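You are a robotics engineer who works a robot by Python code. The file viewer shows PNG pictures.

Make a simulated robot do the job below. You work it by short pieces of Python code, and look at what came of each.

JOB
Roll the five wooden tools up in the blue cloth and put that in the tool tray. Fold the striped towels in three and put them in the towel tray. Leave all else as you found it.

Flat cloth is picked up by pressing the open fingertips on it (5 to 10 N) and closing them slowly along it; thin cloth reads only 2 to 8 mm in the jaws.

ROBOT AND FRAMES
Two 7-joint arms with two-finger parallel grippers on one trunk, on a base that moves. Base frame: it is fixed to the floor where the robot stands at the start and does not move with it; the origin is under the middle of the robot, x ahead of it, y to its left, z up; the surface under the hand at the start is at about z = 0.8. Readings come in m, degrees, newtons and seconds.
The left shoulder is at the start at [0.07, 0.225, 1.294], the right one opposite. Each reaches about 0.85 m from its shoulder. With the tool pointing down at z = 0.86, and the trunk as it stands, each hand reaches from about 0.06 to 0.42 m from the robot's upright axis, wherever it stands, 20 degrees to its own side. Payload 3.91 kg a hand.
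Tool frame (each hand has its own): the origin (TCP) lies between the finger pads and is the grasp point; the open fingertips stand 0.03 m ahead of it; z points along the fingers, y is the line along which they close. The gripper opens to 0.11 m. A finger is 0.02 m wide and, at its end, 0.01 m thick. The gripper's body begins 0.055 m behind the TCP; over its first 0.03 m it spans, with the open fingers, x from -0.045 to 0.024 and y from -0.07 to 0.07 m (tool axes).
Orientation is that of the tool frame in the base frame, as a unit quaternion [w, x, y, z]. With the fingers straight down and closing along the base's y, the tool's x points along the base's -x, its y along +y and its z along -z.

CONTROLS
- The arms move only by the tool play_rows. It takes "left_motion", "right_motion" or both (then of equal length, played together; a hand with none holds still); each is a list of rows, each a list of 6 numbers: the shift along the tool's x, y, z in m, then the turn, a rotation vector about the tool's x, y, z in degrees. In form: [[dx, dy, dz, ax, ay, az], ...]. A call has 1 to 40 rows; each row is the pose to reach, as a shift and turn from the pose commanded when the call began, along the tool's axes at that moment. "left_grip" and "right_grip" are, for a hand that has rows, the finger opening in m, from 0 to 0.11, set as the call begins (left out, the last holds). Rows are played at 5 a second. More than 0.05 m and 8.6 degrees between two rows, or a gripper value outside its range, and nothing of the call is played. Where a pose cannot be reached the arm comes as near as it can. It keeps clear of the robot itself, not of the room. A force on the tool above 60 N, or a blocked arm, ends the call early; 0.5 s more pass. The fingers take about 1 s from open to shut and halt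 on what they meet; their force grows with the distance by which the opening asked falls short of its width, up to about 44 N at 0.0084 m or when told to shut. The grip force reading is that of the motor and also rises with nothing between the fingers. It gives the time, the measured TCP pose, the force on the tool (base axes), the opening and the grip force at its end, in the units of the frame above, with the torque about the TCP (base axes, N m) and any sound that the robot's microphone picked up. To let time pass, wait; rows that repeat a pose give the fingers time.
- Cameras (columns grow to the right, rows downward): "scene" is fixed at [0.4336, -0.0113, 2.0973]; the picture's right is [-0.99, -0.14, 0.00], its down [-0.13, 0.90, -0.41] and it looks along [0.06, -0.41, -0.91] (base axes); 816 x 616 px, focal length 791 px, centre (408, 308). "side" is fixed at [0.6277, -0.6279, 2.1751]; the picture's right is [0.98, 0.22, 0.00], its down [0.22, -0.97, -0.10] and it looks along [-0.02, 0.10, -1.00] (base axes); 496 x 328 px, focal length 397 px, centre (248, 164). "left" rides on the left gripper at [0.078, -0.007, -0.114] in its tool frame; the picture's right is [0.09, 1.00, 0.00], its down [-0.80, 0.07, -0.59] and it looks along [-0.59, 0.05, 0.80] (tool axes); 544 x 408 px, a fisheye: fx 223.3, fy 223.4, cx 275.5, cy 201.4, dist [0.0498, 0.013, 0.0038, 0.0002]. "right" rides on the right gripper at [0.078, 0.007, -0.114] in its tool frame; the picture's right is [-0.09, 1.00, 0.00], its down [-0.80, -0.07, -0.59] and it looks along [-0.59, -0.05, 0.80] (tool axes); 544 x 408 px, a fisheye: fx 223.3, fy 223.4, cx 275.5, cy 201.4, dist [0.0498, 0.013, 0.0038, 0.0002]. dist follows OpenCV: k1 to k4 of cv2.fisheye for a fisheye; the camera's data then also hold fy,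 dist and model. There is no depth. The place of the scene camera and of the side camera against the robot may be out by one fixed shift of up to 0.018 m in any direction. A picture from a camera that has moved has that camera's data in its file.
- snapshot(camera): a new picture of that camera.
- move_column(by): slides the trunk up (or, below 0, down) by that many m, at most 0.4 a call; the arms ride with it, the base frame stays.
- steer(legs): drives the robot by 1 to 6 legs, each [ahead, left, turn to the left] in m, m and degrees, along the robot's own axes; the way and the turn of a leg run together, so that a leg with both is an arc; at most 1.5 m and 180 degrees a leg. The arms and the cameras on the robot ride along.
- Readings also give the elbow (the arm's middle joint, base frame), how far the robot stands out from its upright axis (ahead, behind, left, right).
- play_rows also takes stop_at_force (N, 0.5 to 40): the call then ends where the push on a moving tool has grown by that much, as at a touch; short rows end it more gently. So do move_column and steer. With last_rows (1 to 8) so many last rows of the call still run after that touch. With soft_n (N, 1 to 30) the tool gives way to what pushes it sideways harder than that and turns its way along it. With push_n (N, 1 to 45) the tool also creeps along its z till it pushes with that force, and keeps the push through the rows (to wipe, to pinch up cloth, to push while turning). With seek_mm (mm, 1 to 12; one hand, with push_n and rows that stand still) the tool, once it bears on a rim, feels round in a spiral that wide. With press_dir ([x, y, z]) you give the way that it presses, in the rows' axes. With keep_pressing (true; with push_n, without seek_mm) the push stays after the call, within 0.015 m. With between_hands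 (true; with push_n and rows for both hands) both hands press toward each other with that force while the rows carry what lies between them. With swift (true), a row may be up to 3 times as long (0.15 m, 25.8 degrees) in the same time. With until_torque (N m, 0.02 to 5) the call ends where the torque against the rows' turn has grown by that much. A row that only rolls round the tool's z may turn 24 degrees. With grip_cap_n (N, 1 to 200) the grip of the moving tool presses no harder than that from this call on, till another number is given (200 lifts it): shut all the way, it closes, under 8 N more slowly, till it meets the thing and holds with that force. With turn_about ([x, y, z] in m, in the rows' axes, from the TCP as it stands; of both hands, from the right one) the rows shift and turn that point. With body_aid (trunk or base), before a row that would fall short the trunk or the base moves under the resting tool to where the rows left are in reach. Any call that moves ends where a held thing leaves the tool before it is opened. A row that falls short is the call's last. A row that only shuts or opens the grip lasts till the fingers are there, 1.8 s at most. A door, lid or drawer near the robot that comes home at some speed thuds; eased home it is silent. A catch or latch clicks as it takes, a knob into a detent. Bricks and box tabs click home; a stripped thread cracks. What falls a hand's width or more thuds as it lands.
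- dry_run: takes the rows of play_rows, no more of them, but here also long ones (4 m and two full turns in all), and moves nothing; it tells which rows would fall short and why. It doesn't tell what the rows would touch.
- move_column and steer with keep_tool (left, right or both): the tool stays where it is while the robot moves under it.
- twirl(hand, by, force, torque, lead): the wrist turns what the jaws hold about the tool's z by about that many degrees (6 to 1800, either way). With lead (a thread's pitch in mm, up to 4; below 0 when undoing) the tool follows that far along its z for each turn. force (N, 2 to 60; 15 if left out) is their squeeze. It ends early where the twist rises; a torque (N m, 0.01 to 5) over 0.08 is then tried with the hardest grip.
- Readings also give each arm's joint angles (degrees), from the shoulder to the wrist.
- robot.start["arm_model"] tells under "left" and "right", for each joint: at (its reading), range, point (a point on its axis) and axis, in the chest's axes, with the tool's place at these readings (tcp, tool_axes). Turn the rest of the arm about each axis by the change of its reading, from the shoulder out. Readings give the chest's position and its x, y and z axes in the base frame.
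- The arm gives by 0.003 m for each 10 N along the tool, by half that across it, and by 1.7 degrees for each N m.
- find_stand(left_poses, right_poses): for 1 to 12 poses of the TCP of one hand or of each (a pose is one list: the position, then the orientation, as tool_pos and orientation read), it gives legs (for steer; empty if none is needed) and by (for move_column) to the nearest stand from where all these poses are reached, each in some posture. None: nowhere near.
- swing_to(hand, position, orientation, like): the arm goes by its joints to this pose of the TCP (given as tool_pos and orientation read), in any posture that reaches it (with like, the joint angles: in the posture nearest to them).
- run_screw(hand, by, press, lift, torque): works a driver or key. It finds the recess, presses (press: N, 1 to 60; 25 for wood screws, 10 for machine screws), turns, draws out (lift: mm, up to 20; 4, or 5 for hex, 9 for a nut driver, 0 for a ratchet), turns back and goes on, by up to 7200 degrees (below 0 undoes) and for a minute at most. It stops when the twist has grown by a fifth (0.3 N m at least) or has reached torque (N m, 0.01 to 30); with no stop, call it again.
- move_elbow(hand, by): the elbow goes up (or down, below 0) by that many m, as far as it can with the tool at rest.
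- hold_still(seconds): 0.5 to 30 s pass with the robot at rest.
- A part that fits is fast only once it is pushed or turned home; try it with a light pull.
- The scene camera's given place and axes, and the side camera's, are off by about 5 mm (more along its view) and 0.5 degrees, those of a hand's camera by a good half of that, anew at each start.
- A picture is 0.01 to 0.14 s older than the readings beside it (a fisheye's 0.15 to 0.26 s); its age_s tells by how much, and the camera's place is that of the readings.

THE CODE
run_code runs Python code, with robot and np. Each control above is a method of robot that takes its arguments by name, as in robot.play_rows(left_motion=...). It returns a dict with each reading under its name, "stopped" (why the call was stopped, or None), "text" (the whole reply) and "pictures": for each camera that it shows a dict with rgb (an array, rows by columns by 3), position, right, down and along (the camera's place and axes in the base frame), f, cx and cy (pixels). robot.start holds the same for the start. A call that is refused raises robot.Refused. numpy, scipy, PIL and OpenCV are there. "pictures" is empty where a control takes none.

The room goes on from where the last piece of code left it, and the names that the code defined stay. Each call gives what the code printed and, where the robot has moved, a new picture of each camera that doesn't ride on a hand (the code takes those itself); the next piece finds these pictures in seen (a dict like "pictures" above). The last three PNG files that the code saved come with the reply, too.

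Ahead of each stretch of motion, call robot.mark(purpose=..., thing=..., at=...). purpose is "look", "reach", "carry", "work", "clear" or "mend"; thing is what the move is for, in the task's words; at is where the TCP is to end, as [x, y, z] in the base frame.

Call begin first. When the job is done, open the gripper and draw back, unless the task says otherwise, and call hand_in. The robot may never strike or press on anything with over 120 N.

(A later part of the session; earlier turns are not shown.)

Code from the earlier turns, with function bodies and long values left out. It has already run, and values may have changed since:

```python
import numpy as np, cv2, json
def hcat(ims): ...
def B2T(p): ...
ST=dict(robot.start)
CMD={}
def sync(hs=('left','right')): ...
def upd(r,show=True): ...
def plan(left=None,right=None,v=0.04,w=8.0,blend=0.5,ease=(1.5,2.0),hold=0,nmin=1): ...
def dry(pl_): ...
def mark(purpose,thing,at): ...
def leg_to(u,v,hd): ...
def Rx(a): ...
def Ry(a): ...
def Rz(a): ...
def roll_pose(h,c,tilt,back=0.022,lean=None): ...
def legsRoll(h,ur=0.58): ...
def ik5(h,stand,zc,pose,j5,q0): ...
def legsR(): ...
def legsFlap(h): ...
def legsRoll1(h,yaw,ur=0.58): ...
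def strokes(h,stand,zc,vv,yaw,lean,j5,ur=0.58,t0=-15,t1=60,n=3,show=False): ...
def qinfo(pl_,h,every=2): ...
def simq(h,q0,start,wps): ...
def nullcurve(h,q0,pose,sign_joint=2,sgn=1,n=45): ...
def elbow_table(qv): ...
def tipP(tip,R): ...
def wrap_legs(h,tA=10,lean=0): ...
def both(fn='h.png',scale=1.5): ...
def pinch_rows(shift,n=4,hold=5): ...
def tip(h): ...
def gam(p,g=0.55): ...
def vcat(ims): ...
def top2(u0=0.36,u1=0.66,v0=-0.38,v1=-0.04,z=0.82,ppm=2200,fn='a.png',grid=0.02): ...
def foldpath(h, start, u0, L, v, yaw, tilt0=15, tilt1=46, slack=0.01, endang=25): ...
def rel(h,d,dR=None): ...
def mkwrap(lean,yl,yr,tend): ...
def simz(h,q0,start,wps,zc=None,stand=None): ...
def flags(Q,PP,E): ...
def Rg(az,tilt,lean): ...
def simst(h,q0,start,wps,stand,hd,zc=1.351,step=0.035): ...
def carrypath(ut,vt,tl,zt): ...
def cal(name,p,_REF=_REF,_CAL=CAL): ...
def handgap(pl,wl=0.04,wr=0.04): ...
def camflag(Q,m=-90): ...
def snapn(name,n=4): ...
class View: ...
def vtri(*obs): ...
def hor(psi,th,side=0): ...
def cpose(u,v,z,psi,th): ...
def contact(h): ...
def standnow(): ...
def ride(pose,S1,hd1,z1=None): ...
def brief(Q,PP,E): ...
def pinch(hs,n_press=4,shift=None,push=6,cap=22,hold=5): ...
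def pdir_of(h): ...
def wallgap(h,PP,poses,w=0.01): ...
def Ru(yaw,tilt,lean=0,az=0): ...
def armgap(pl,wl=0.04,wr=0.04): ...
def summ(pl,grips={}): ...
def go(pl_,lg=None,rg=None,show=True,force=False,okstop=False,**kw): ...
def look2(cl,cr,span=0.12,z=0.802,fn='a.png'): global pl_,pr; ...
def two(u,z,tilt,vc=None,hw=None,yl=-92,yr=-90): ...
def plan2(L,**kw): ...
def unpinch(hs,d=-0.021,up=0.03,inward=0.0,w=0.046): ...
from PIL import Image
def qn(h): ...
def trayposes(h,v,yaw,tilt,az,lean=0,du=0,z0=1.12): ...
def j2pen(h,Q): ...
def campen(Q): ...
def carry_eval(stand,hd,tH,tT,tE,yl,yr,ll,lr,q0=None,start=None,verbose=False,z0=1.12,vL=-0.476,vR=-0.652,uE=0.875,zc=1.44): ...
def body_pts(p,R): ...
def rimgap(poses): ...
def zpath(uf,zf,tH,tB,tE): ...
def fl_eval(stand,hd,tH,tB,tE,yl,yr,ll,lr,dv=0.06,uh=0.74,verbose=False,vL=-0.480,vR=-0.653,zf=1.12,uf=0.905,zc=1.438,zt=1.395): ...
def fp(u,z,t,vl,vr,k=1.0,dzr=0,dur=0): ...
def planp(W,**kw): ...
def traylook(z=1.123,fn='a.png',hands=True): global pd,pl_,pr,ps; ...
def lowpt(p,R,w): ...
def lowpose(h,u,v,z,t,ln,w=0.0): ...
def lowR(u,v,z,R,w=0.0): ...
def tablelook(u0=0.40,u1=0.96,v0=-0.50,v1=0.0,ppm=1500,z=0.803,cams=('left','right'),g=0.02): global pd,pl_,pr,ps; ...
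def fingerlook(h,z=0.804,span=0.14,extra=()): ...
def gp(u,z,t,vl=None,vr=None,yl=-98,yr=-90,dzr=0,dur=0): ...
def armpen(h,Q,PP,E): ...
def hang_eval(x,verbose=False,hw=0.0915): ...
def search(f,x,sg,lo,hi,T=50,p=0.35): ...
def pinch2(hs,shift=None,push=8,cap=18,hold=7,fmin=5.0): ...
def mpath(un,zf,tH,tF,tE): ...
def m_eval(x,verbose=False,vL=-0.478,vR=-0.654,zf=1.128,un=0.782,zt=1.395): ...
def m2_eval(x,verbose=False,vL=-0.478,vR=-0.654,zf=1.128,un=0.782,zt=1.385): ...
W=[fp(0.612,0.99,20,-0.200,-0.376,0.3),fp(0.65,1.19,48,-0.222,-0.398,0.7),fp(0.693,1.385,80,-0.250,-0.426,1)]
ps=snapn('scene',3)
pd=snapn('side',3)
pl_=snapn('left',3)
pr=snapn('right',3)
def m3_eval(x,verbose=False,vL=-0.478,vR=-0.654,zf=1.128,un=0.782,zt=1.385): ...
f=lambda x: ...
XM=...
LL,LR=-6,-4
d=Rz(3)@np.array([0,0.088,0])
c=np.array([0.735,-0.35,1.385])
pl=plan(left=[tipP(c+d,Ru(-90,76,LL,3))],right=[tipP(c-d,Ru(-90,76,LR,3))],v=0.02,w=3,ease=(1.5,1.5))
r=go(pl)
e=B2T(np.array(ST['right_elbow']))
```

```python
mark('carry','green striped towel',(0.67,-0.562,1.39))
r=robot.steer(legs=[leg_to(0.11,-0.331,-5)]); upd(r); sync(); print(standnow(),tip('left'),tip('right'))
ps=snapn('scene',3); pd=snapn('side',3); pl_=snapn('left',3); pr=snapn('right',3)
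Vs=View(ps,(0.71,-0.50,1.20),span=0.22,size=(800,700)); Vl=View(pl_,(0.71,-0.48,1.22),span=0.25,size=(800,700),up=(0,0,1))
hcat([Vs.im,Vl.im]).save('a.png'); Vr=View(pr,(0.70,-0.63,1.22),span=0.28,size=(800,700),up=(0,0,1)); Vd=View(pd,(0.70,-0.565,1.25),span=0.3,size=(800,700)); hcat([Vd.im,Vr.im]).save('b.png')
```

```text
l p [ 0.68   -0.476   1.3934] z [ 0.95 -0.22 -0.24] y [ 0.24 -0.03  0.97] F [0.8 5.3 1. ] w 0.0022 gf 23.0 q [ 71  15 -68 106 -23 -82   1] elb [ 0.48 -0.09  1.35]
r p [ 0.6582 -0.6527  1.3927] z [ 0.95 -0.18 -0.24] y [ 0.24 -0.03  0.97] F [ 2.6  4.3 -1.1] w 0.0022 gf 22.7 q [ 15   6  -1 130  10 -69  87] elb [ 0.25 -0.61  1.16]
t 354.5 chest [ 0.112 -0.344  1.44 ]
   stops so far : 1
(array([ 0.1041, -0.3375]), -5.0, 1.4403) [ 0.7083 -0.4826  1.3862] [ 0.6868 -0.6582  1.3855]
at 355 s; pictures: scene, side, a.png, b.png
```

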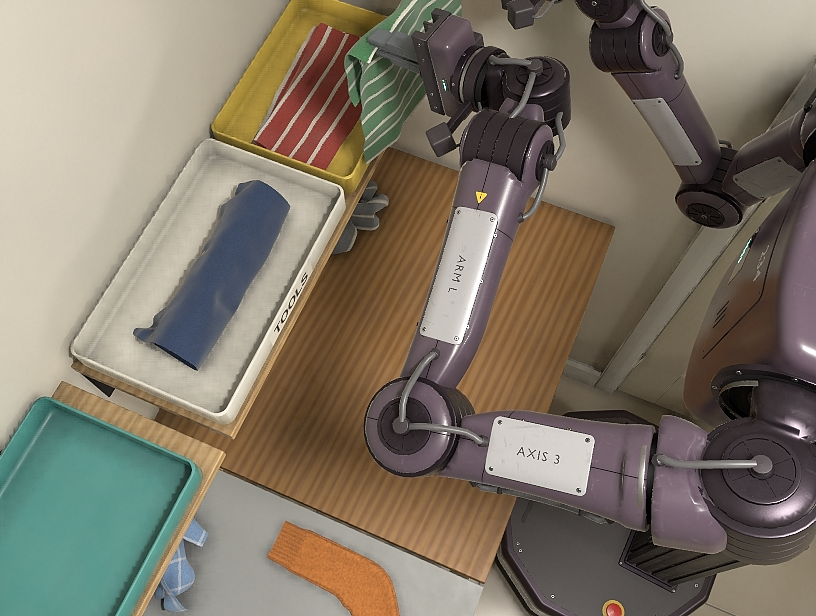

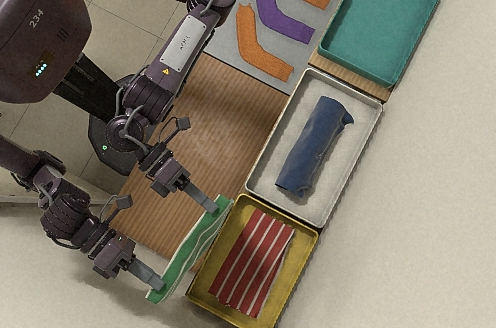

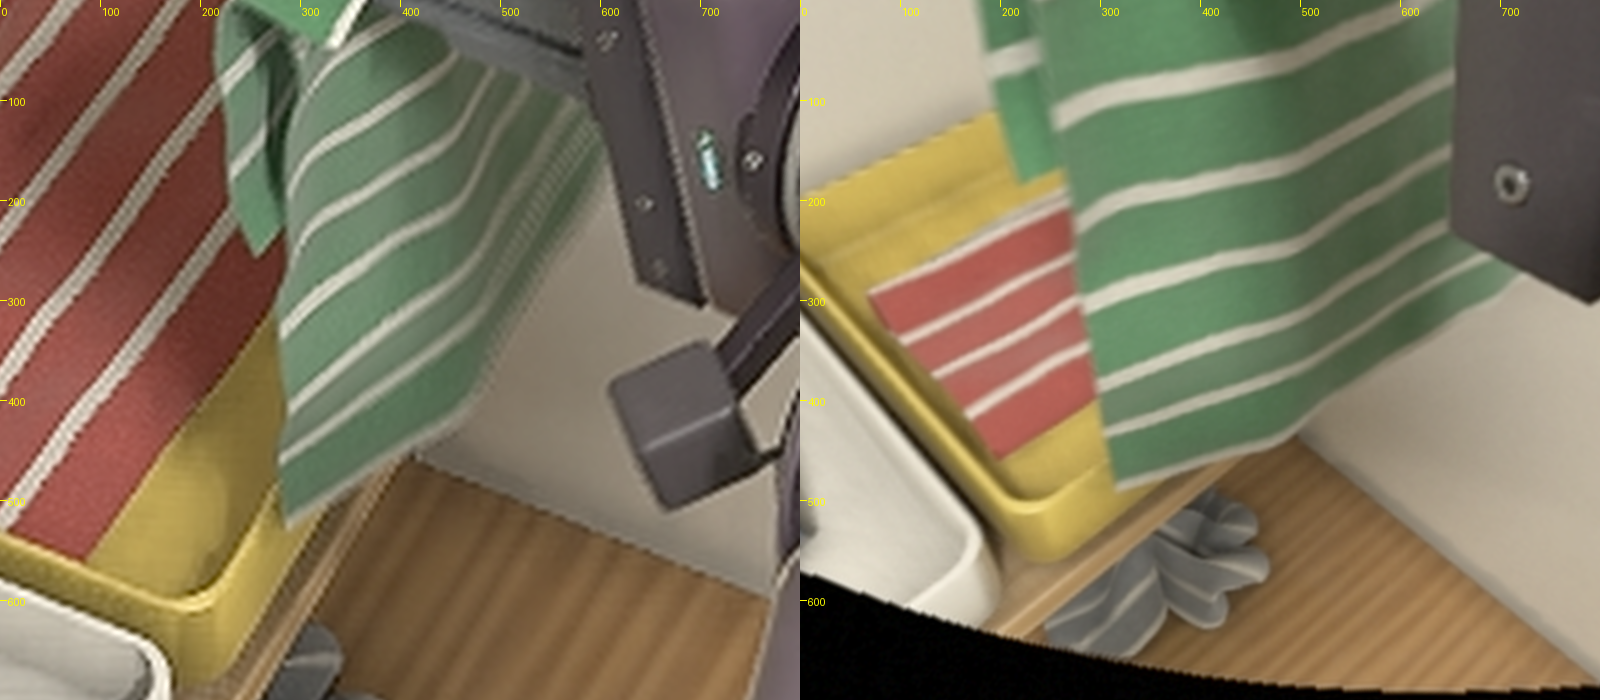

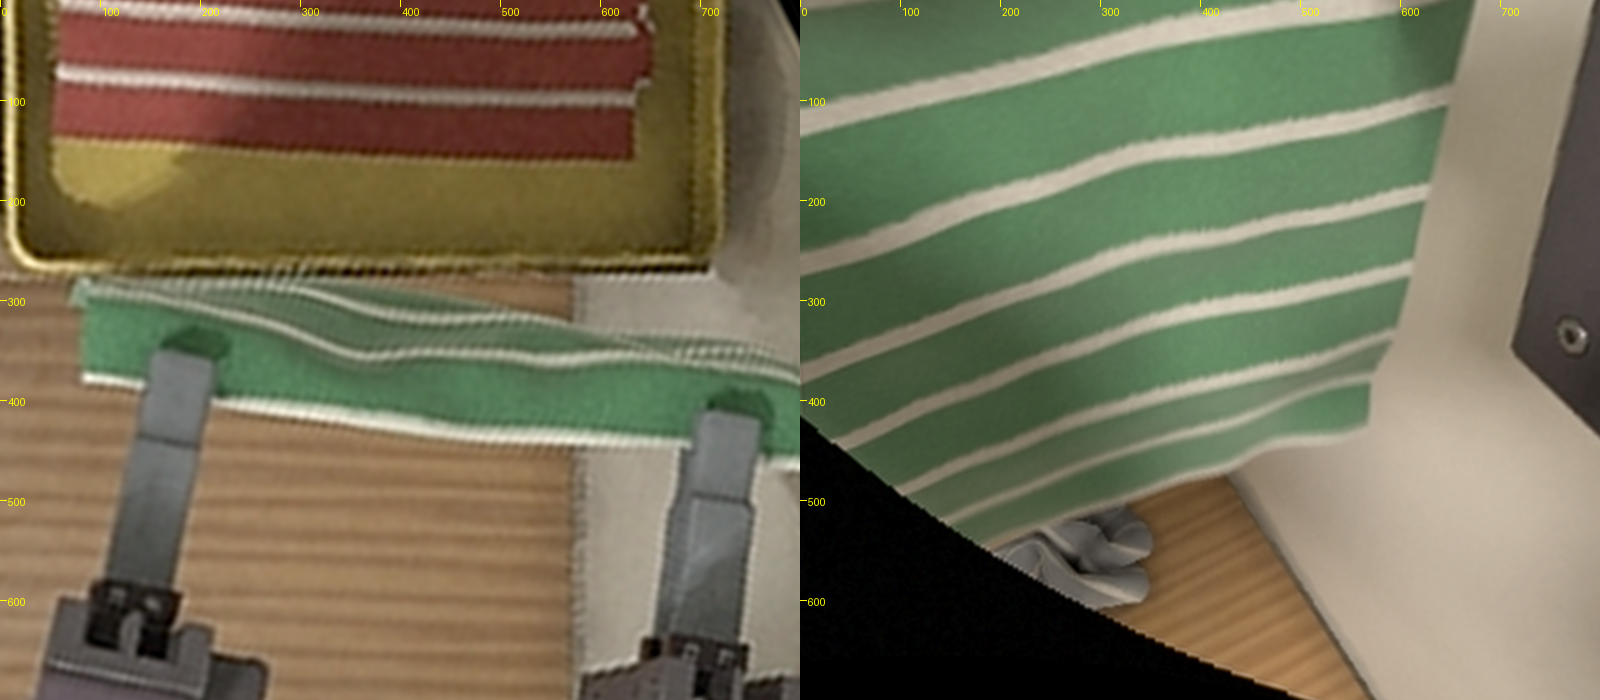

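```python
print('bottom L',vtri((Vs,287,528),(Vl,317,490)))
print('flap L',vtri((Vs,257,257),(Vl,220,183)))
print('flap stripe L',vtri((Vs,230,170),(Vl,190,70)))
# right bottom corner: ray from the right camera cut with the plane of the sheet
for z in(1.17,1.18,1.19,1.20): print(z,Vr.onz(568,430,z).round(3))
Vl2=View(pl_,(0.725,-0.455,1.32),span=0.16,size=(800,800),up=(0,0,1)); Vs2=View(ps,(0.725,-0.455,1.32),span=0.16,size=(800,800),up=(0,0,1)); hcat([Vl2.im,Vs2.im]).save('a.png')
```

```text
bottom L (array([ 0.7165, -0.4466,  1.1732]), np.float64(0.004))
flap L (array([ 0.7198, -0.4377,  1.3042]), np.float64(0.0022))
flap stripe L (array([ 0.7301, -0.4429,  1.3254]), np.float64(0.0034))
1.17 [ 0.664 -0.687  1.17 ]
1.18 [ 0.66  -0.682  1.18 ]
1.19 [ 0.656 -0.677  1.19 ]
1.2 [ 0.653 -0.672  1.2  ]
at 355 s; pictures: a.png
```

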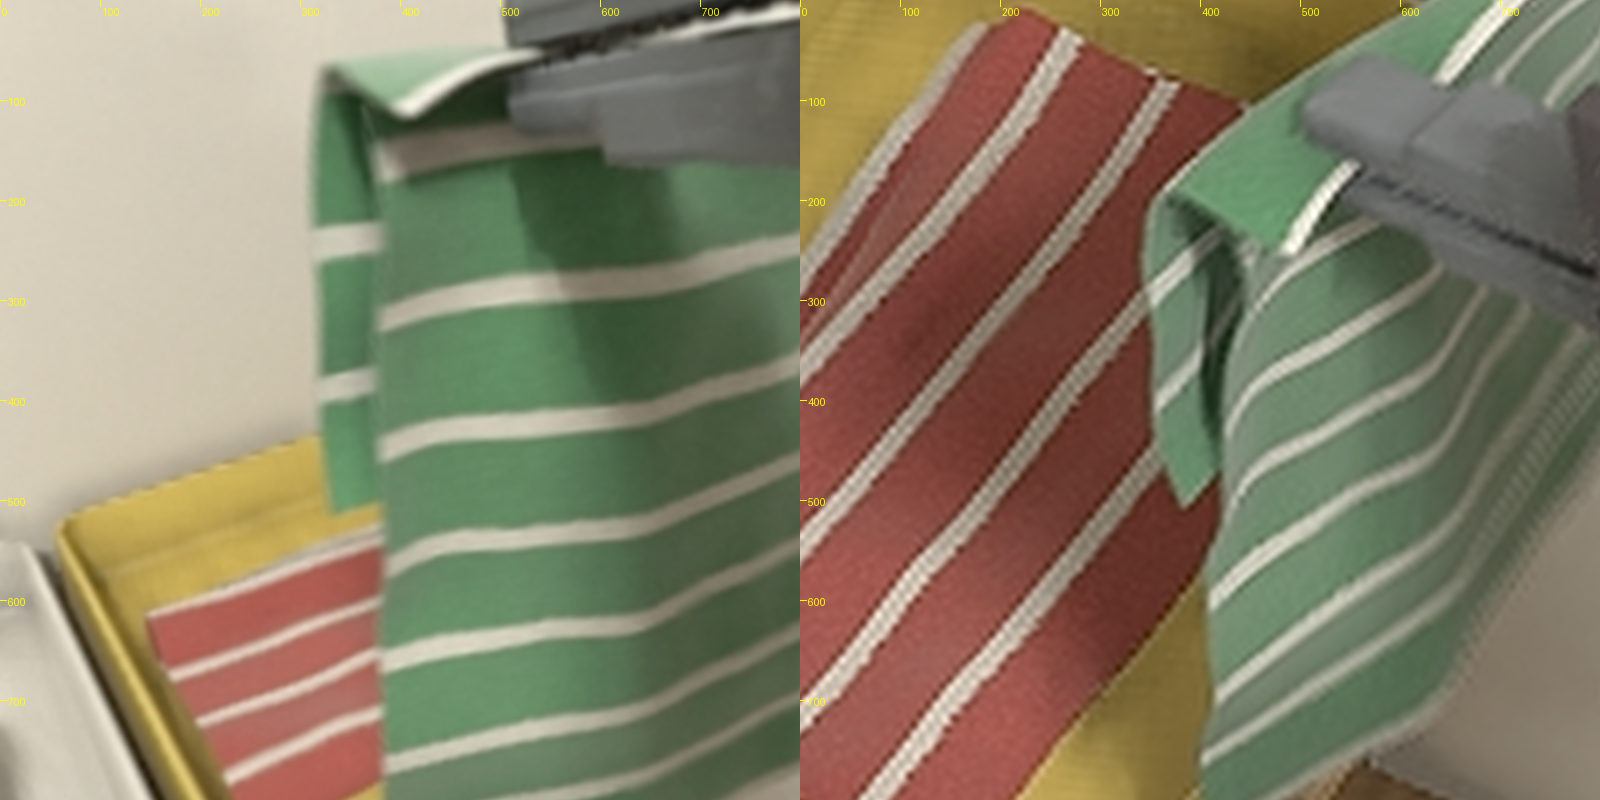

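```python
VL,VR=-0.480,-0.656
W=[fp(0.755,1.378,70,VL,VR,1,0,0.006),fp(0.772,1.338,66,VL,VR,1,0,0.008),fp(0.815,1.318,62,VL,VR,1,0,0.005),fp(0.903,1.230,48,VL,VR,1,0,0.002)]
pl=planp(W,v=0.022,w=5,ease=(1.5,2),blend=0.4); summ(pl,{'left':0.003,'right':0.003}); print(rimgap(pl['left']),rimgap(pl['right'])); print(dry(pl)[:300])
for h in pl: qinfo(pl,h,3)
```

```text
check left 15 rows {'shelf': 0.063, 'wall': 0.214, 'back': 0.049, 'body_z': 0.431, 'tip_z': 0.421, 'err': 0.0} q_end [ 75. -12. -52.  31. -25. -52. -15.]
 check right 15 rows {'shelf': 0.063, 'wall': 0.035, 'back': 0.047, 'body_z': 0.3, 'tip_z': 0.421, 'err': 0.0} q_end [ 51.   0.   3.  61.   1. -63.  83.]
     left minJ2 -12 (J1 75) minJ6 -83 |J5| 26 |J3| 68 J4 31-103 J7 -15..1 elbv -0.224 
     right minJ2 -7 (J1 28) minJ6 -71 |J5| 6 |J3| 10 J4 61-127 J7 81..85 elbv -0.593 
     gap (np.float64(0.031), 5)
0.07179654933619162 0.0769888707857128
every row is in reach
     0 [ 70.  13. -68. 103. -23. -81.   1.] elb [ 0.482 -0.095  1.348]  
     3 [ 69.   8. -62.  92. -24. -82.  -2.] elb [ 0.48  -0.124  1.34 ]  
     6 [ 67.   5. -61.  82. -24. -76.  -3.] elb [ 0.477 -0.135  1.331]  
     9 [ 68.   1. -57.  66. -26. -68.  -6.] elb [ 0.477 -0.16   1.337]  
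     12 [ 71.  -7. -54.  44. -26. -57. -11.] elb [ 0.476 -0.199  1.358]  J2
     14 [ 75. -12. -52.  31. -25. -52. -15.] elb [ 0.473 -0.224  1.376]  J2
     0 [ 17.   2.   2. 127.   6. -69.  85.] elb [ 0.264 -0.591  1.16 ]  
     3 [ 28.  -7.  10. 113.  -5. -71.  81.] elb [ 0.32  -0.551  1.188]  J2
     6 [ 32.  -5.   8. 102.  -3. -69.  81.] elb [ 0.333 -0.565  1.196]  
     9 [ 39.  -2.   6.  87.  -1. -68.  82.] elb [ 0.361 -0.581  1.218]  
     12 [ 47.  -0.   4.  69.   1. -65.  82.] elb [ 0.39  -0.59   1.249]  
     14 [ 51.   0.   3.  61.   1. -63.  83.] elb [ 0.402 -0.593  1.266]
at 357 s; pictures: scene, side
```

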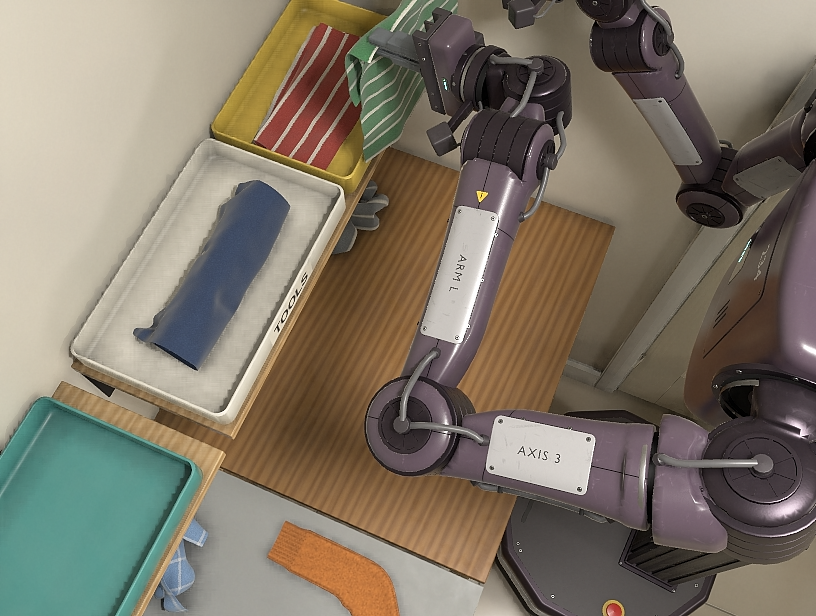

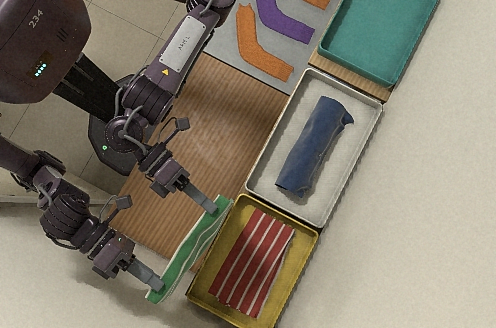

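```python
W=[fp(0.768,1.380,70,VL,VR,1,0,0.008),fp(0.779,1.338,66,VL,VR,1,0,0.010),fp(0.818,1.315,62,VL,VR,1,0,0.006),fp(0.903,1.230,49,VL,VR,1,0,0.002)]
pl=planp(W,v=0.02,w=5,ease=(1.5,2),blend=0.35)
mark('work','green striped towel',(0.88,-0.566,1.25))
r=go(pl); traylook(z=1.128)
```

```text
l p [ 0.8806 -0.4756  1.2503] z [ 0.75 -0.1  -0.65] y [0.65 0.   0.76] F [-1.   3.7 -1.9] w 0.0022 gf 23.4 q [ 73  -9 -53  37 -25 -54 -13] elb [ 0.47 -0.21  1.37]
r p [ 0.8828 -0.6522  1.2497] z [ 0.76 -0.07 -0.65] y [ 0.65 -0.    0.76] F [0.8 1.4 1.3] w 0.0022 gf 22.5 q [ 49   0   4  64   2 -63  82] elb [ 0.39 -0.59  1.26]
t 361.1 chest [ 0.115 -0.342  1.441]
   left joints allow a turn about the tool's z of : [230.0, -90.0]
   right joints allow a turn about the tool's z of : [100.0, -360.0]
   stops so far : 1
at 362 s; pictures: scene, side, a.png, b.png
```

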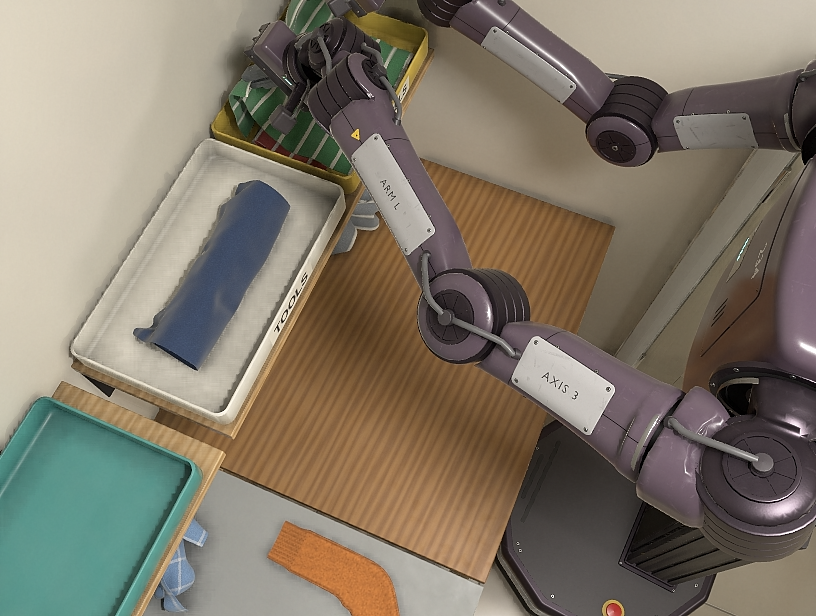

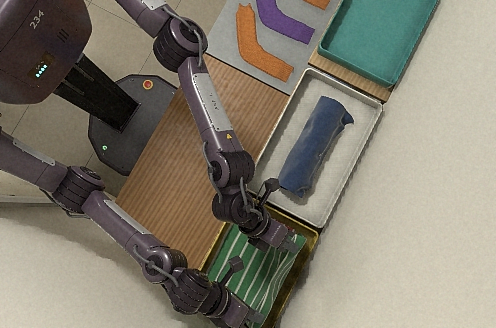

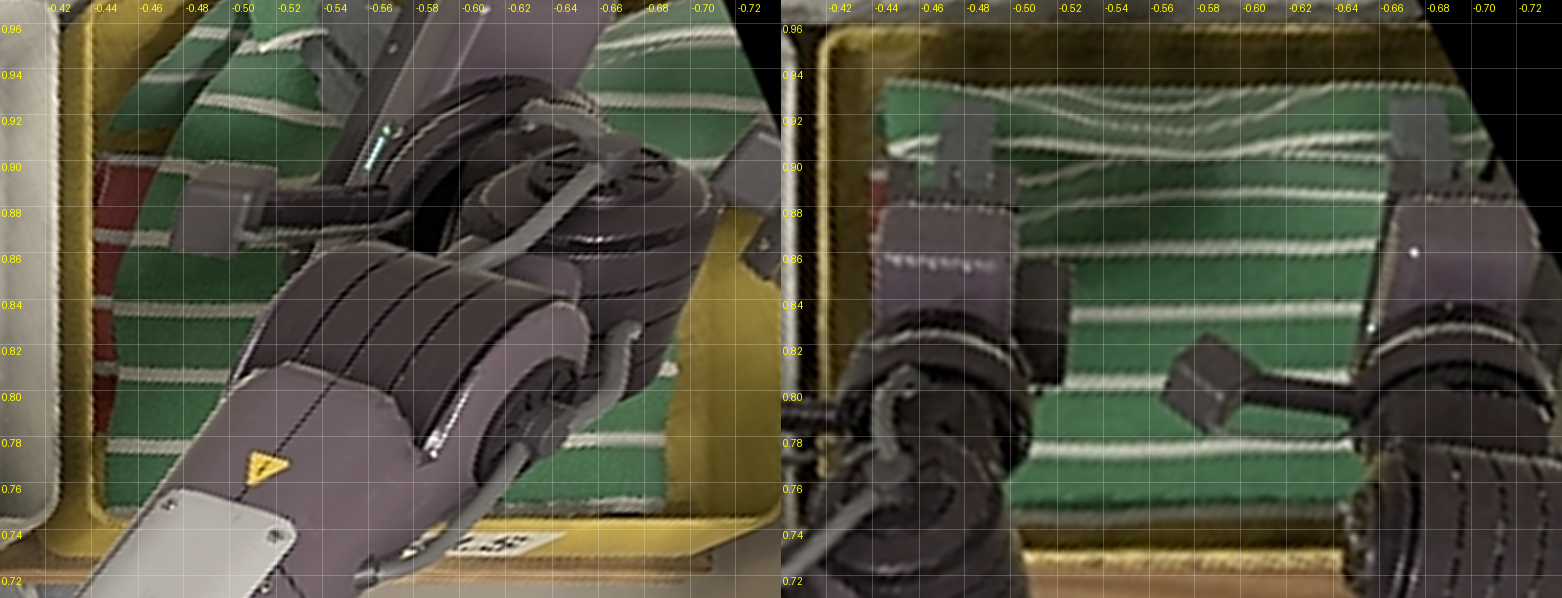

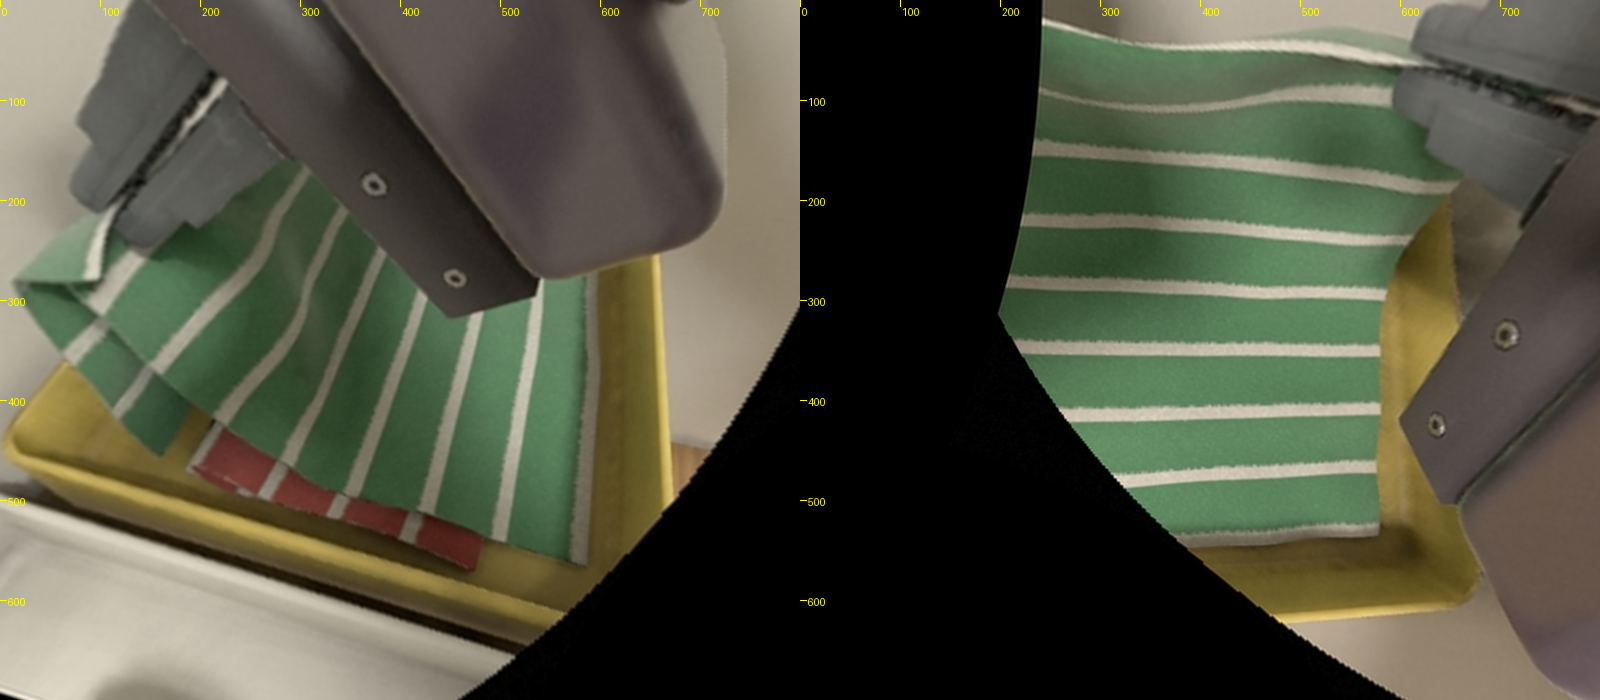

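```python
W=[fp(0.927,1.228,57,VL,VR,1,0,0.002)]
pl=planp(W,v=0.008,w=3,ease=(1,1.3)); summ(pl,{'left':0.003,'right':0.003})
mark('work','green striped towel',(0.90,-0.566,1.245))
r=go(pl); traylook(z=1.128)
```

```text
check left 4 rows {'shelf': 0.054, 'wall': 0.214, 'back': 0.026, 'body_z': 0.412, 'tip_z': 0.418, 'err': 0.0} q_end [ 74. -12. -62.  30. -14. -45. -15.]
 check right 4 rows {'shelf': 0.055, 'wall': 0.035, 'back': 0.024, 'body_z': 0.399, 'tip_z': 0.418, 'err': 0.0} q_end [ 49.  -1.   5.  59.  -0. -51.  82.]
     left minJ2 -12 (J1 74) minJ6 -51 |J5| 22 |J3| 62 J4 30-33 J7 -15..-14 elbv -0.221 
     right minJ2 -1 (J1 49) minJ6 -60 |J5| 1 |J3| 5 J4 59-62 J7 82..82 elbv -0.589 
     gap (np.float64(0.032), 0)
l p [ 0.9017 -0.4749  1.2442] z [ 0.83 -0.1  -0.54] y [0.54 0.   0.84] F [0.6 4.6 0.3] w 0.0022 gf 22.4 q [ 73  -9 -62  35 -15 -47 -14] elb [ 0.47 -0.21  1.36]
r p [ 0.9047 -0.6523  1.2442] z [ 0.84 -0.07 -0.55] y [0.55 0.   0.84] F [ 1.   1.1 -0.9] w 0.0022 gf 22.8 q [ 48  -1   4  60   1 -51  82] elb [ 0.39 -0.59  1.26]
t 363.6 chest [ 0.115 -0.342  1.441]
   left joints allow a turn about the tool's z of : [180.0, -80.0]
   right joints allow a turn about the tool's z of : [80.0, -360.0]
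   stops so far : 1
at 364 s; pictures: scene, side, a.png, b.png
```

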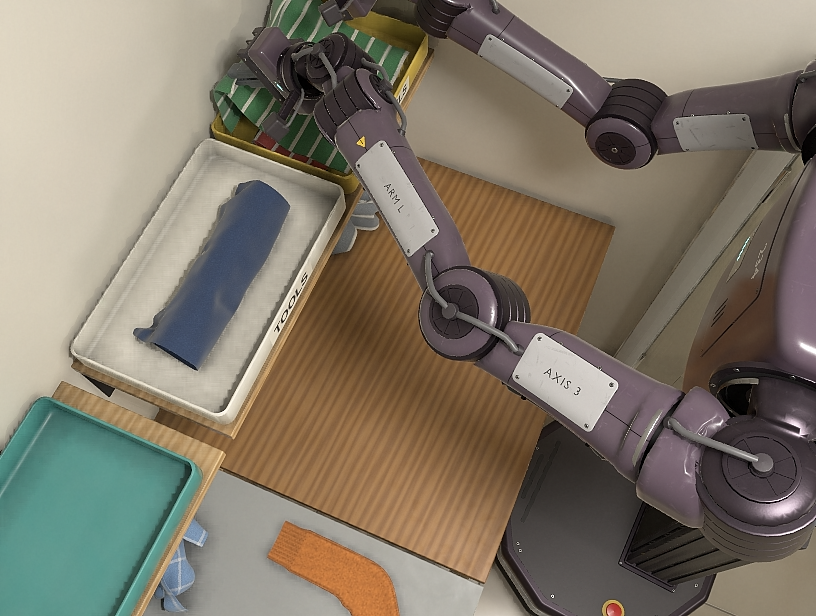

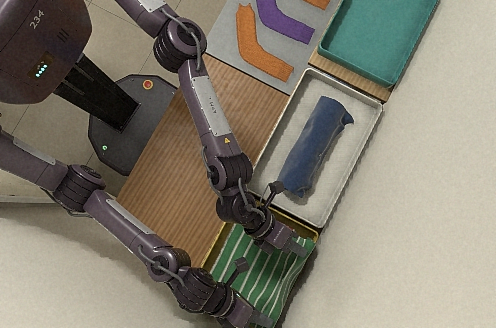

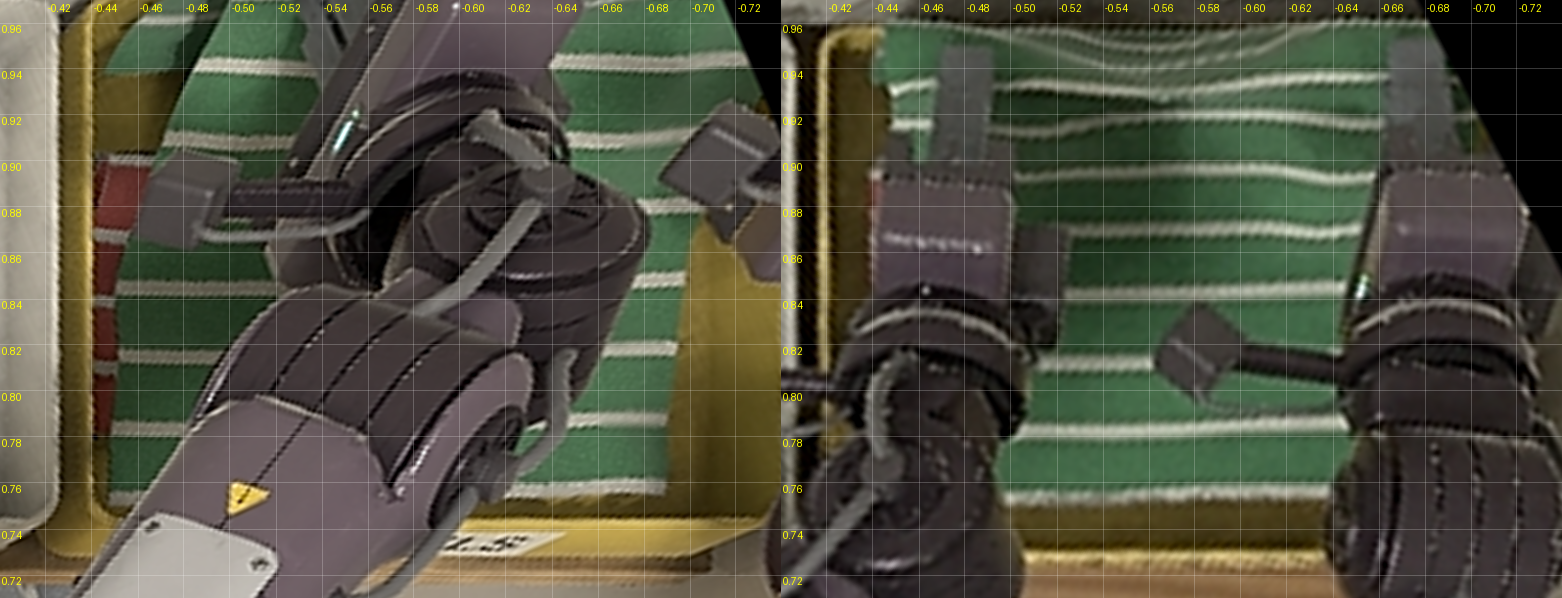

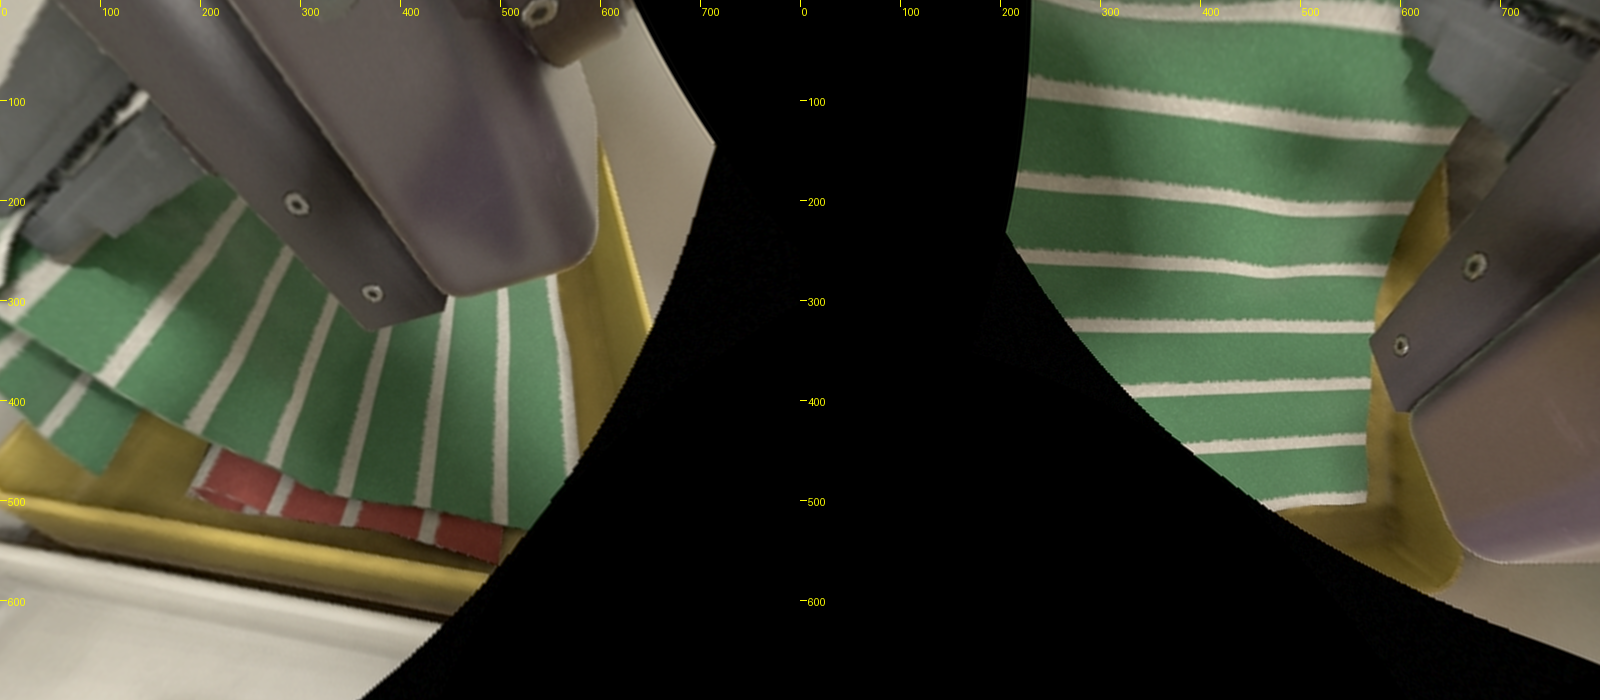

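```python
W=[fp(0.927,1.258,59,VL,VR,1,0,0.002),fp(0.893,1.228,52,VL,VR,1,0,0.002)]
pl=planp(W,v=0.014,w=3,ease=(1,1.5),blend=0.2); summ(pl,{'left':0.003,'right':0.003})
r=go(pl,show=False); traylook(z=1.128)
```

```text
check left 6 rows {'shelf': 0.06, 'wall': 0.214, 'back': 0.026, 'body_z': 0.421, 'tip_z': 0.418, 'err': 0.0} q_end [ 70.  -7. -57.  43. -22. -55. -12.]
 check right 6 rows {'shelf': 0.061, 'wall': 0.035, 'back': 0.024, 'body_z': 0.383, 'tip_z': 0.419, 'err': 0.0} q_end [ 45.  -1.   5.  68.   0. -61.  82.]
     left minJ2 -11 (J1 74) minJ6 -55 |J5| 22 |J3| 61 J4 32-43 J7 -15..-12 elbv -0.217 
     right minJ2 -1 (J1 49) minJ6 -61 |J5| 0 |J3| 6 J4 60-68 J7 82..82 elbv -0.586 
     gap (np.float64(0.032), 5)
at 366 s; pictures: scene, side, a.png, b.png
```

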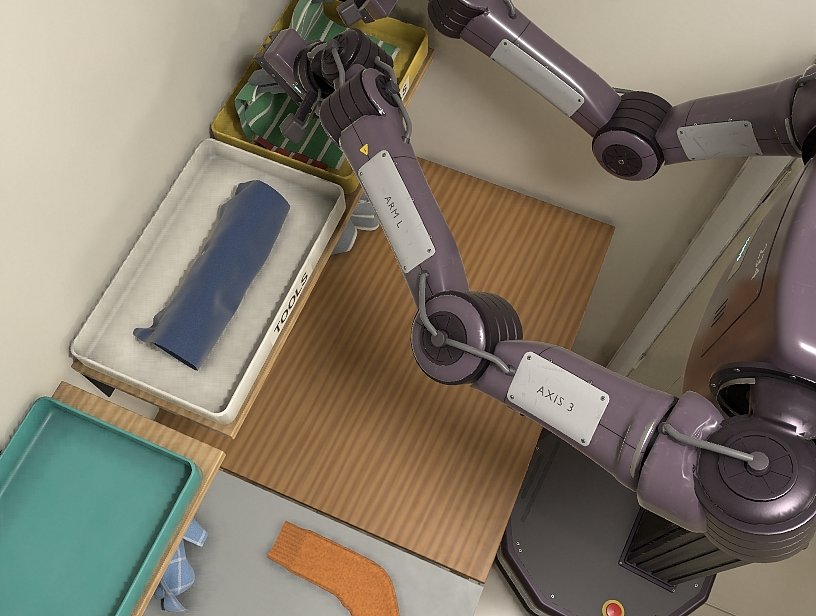

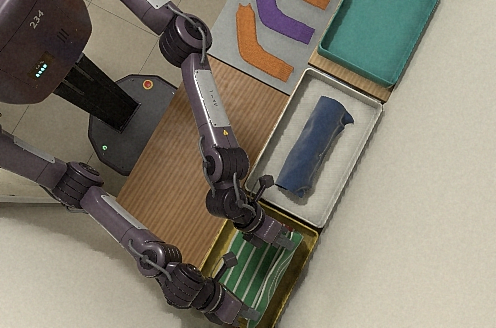

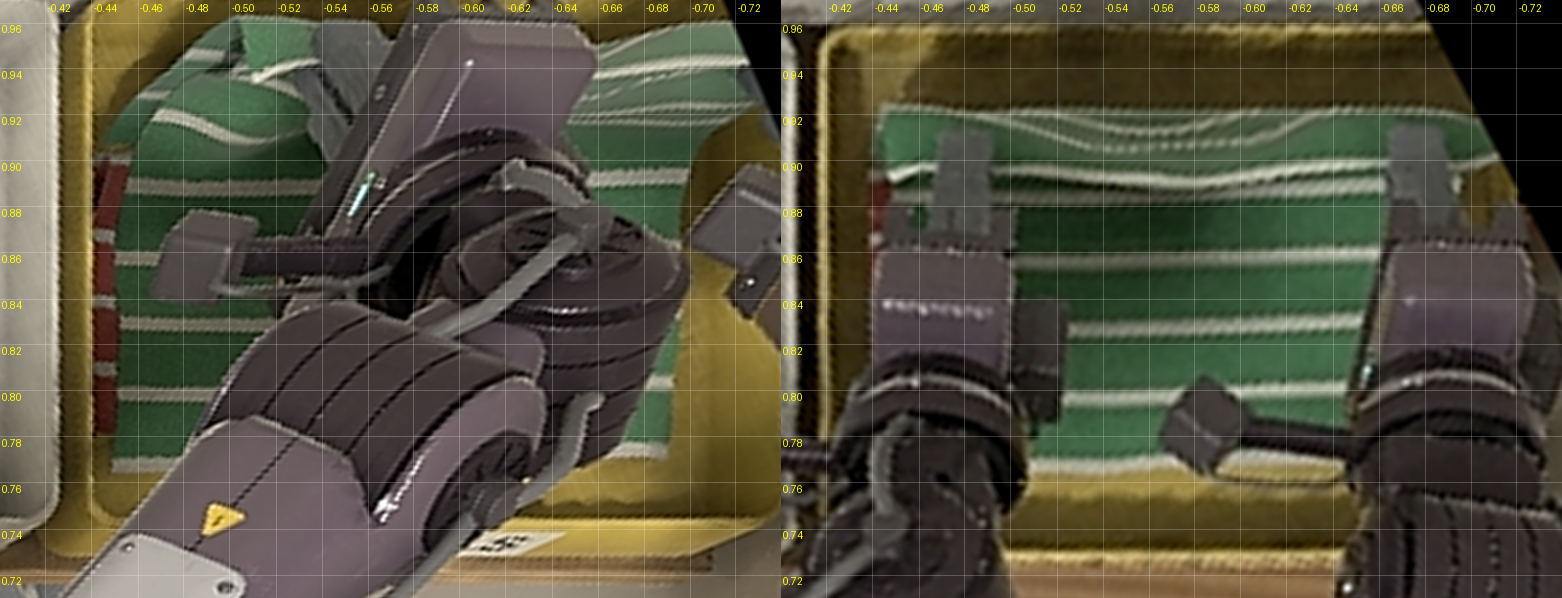

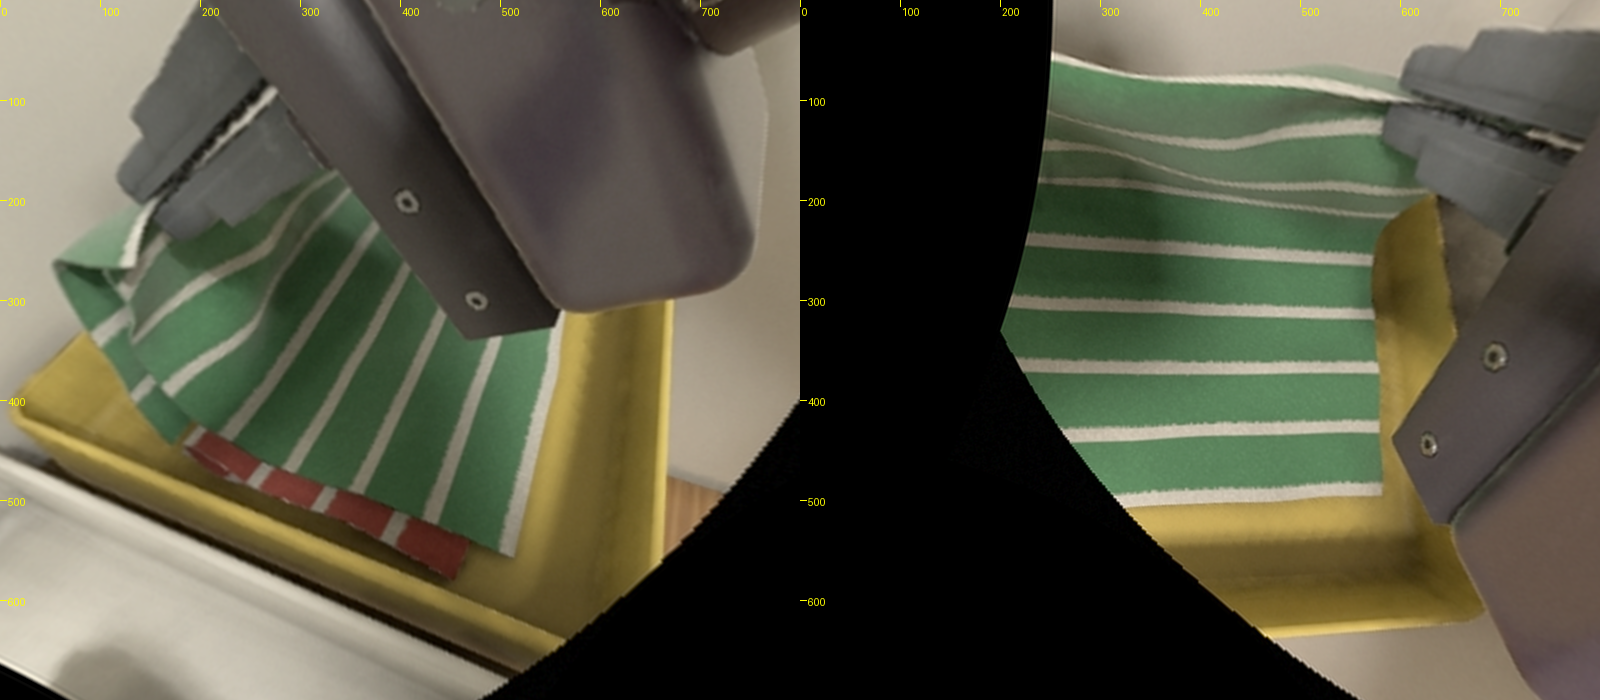

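```python
import inspect
print(tip('left'),tip('right'))
print(LL,LR,VL,VR)
import time
```

```text
[ 0.893 -0.48   1.228] [ 0.895 -0.656  1.228]
-6 -4 -0.48 -0.656
at 366 s; pictures: none, as the robot has not moved
```

```python
traylook(z=1.128)
```

```text
at 366 s; pictures: a.png, b.png
```

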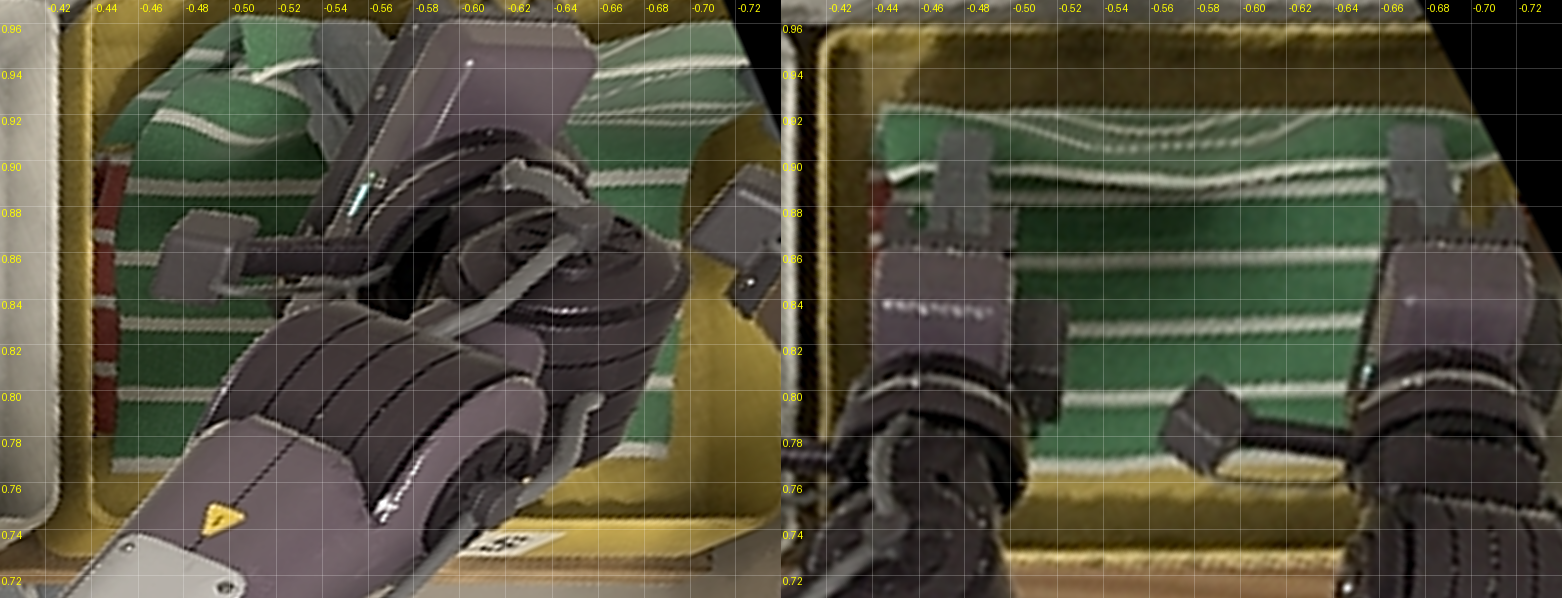

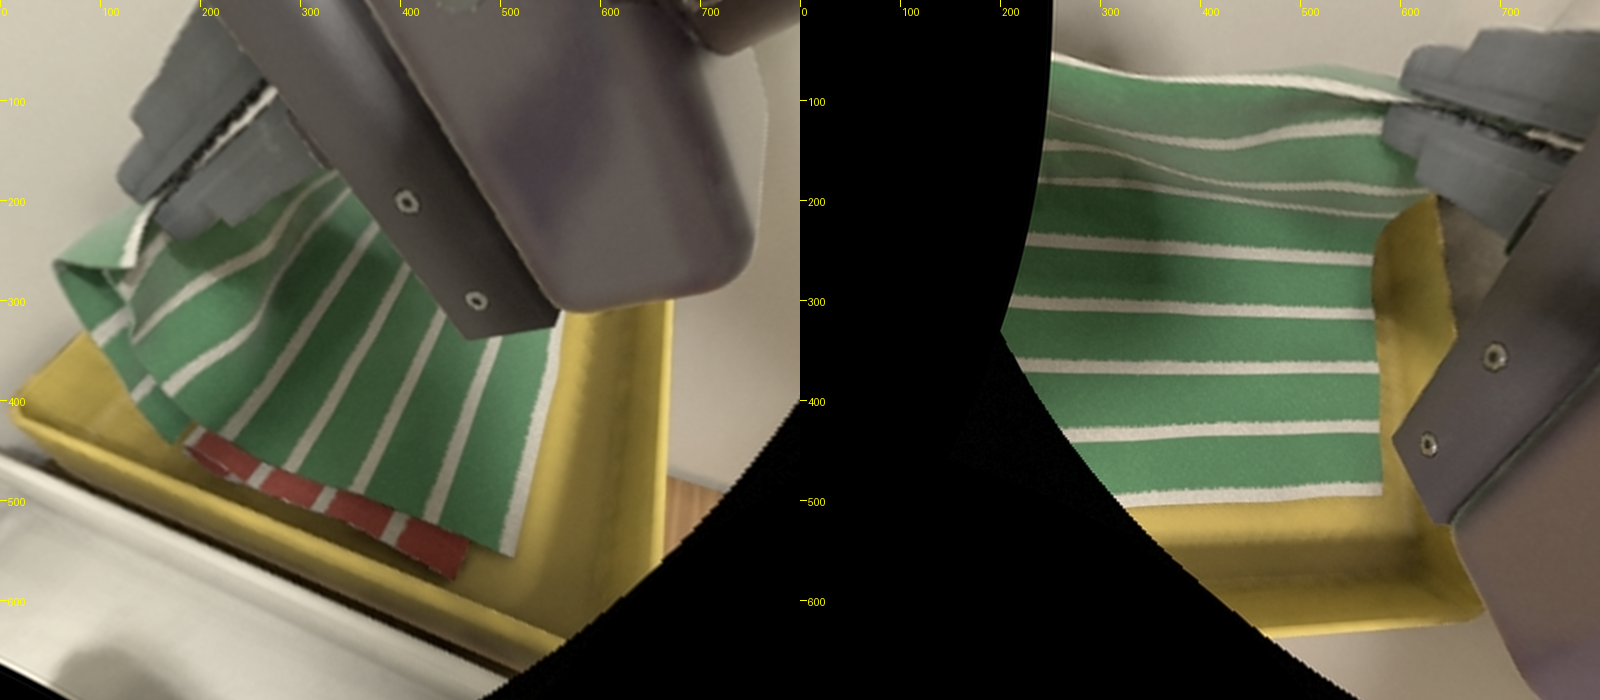

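```python
W=[fp(0.868,1.228,49,VL,VR,1,0,0.003),fp(0.843,1.221,46,VL,VR,1,0,0.004),fp(0.811,1.192,40,VL,VR,1,0,0.005)]
pl=planp(W,v=0.017)
summ(pl,{'left':0.002,'right':0.002}); print(len(pl['left']),rimgap(pl['left']),rimgap(pl['right']),dry(pl))
W2=W+[fp(0.789,1.155,33,VL,VR,1,0,0.005)]
pl2=planp(W2,v=0.017)
summ(pl2,{'left':0.002,'right':0.002}); print(len(pl2['left']),rimgap(pl2['left']),rimgap(pl2['right']),dry(pl2))
```

```text
check left 7 rows {'shelf': 0.026, 'wall': 0.214, 'back': 0.067, 'body_z': 0.409, 'tip_z': 0.384, 'err': 0.0} q_end [ 59.  -6. -45.  59. -36. -71.  -8.]
 check right 7 rows {'shelf': 0.026, 'wall': 0.035, 'back': 0.065, 'body_z': 0.349, 'tip_z': 0.384, 'err': 0.0} q_end [ 36.   0.   4.  82.   2. -78.  81.]
     left minJ2 -7 (J1 69) minJ6 -71 |J5| 36 |J3| 55 J4 45-59 J7 -12..-8 elbv -0.194 
     right minJ2 -1 (J1 44) minJ6 -78 |J5| 2 |J3| 5 J4 70-82 J7 81..81 elbv -0.587 
     gap (np.float64(0.031), 6)
7 0.05685920860657252 0.05563727136196121 every row is in reach
 check left 9 rows {'shelf': 0.0, 'wall': 0.214, 'back': 0.068, 'body_z': 0.385, 'tip_z': 0.348, 'err': 0.0} q_end [ 56.  -8. -40.  57. -39. -73.  -8.]
 check right 9 rows {'shelf': 0.0, 'wall': 0.035, 'back': 0.066, 'body_z': 0.344, 'tip_z': 0.348, 'err': 0.0} q_end [ 34.   1.   3.  81.   2. -82.  81.]
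     left minJ2 -8 (J1 56) minJ6 -73 |J5| 39 |J3| 55 J4 46-58 J7 -12..-8 elbv -0.197 
     right minJ2 -1 (J1 44) minJ6 -82 |J5| 2 |J3| 5 J4 70-82 J7 81..81 elbv -0.591 
     gap (np.float64(0.031), 8)
9 0.04768117564683657 0.04557457046247433 every row is in reach
at 366 s; pictures: scene, side
```

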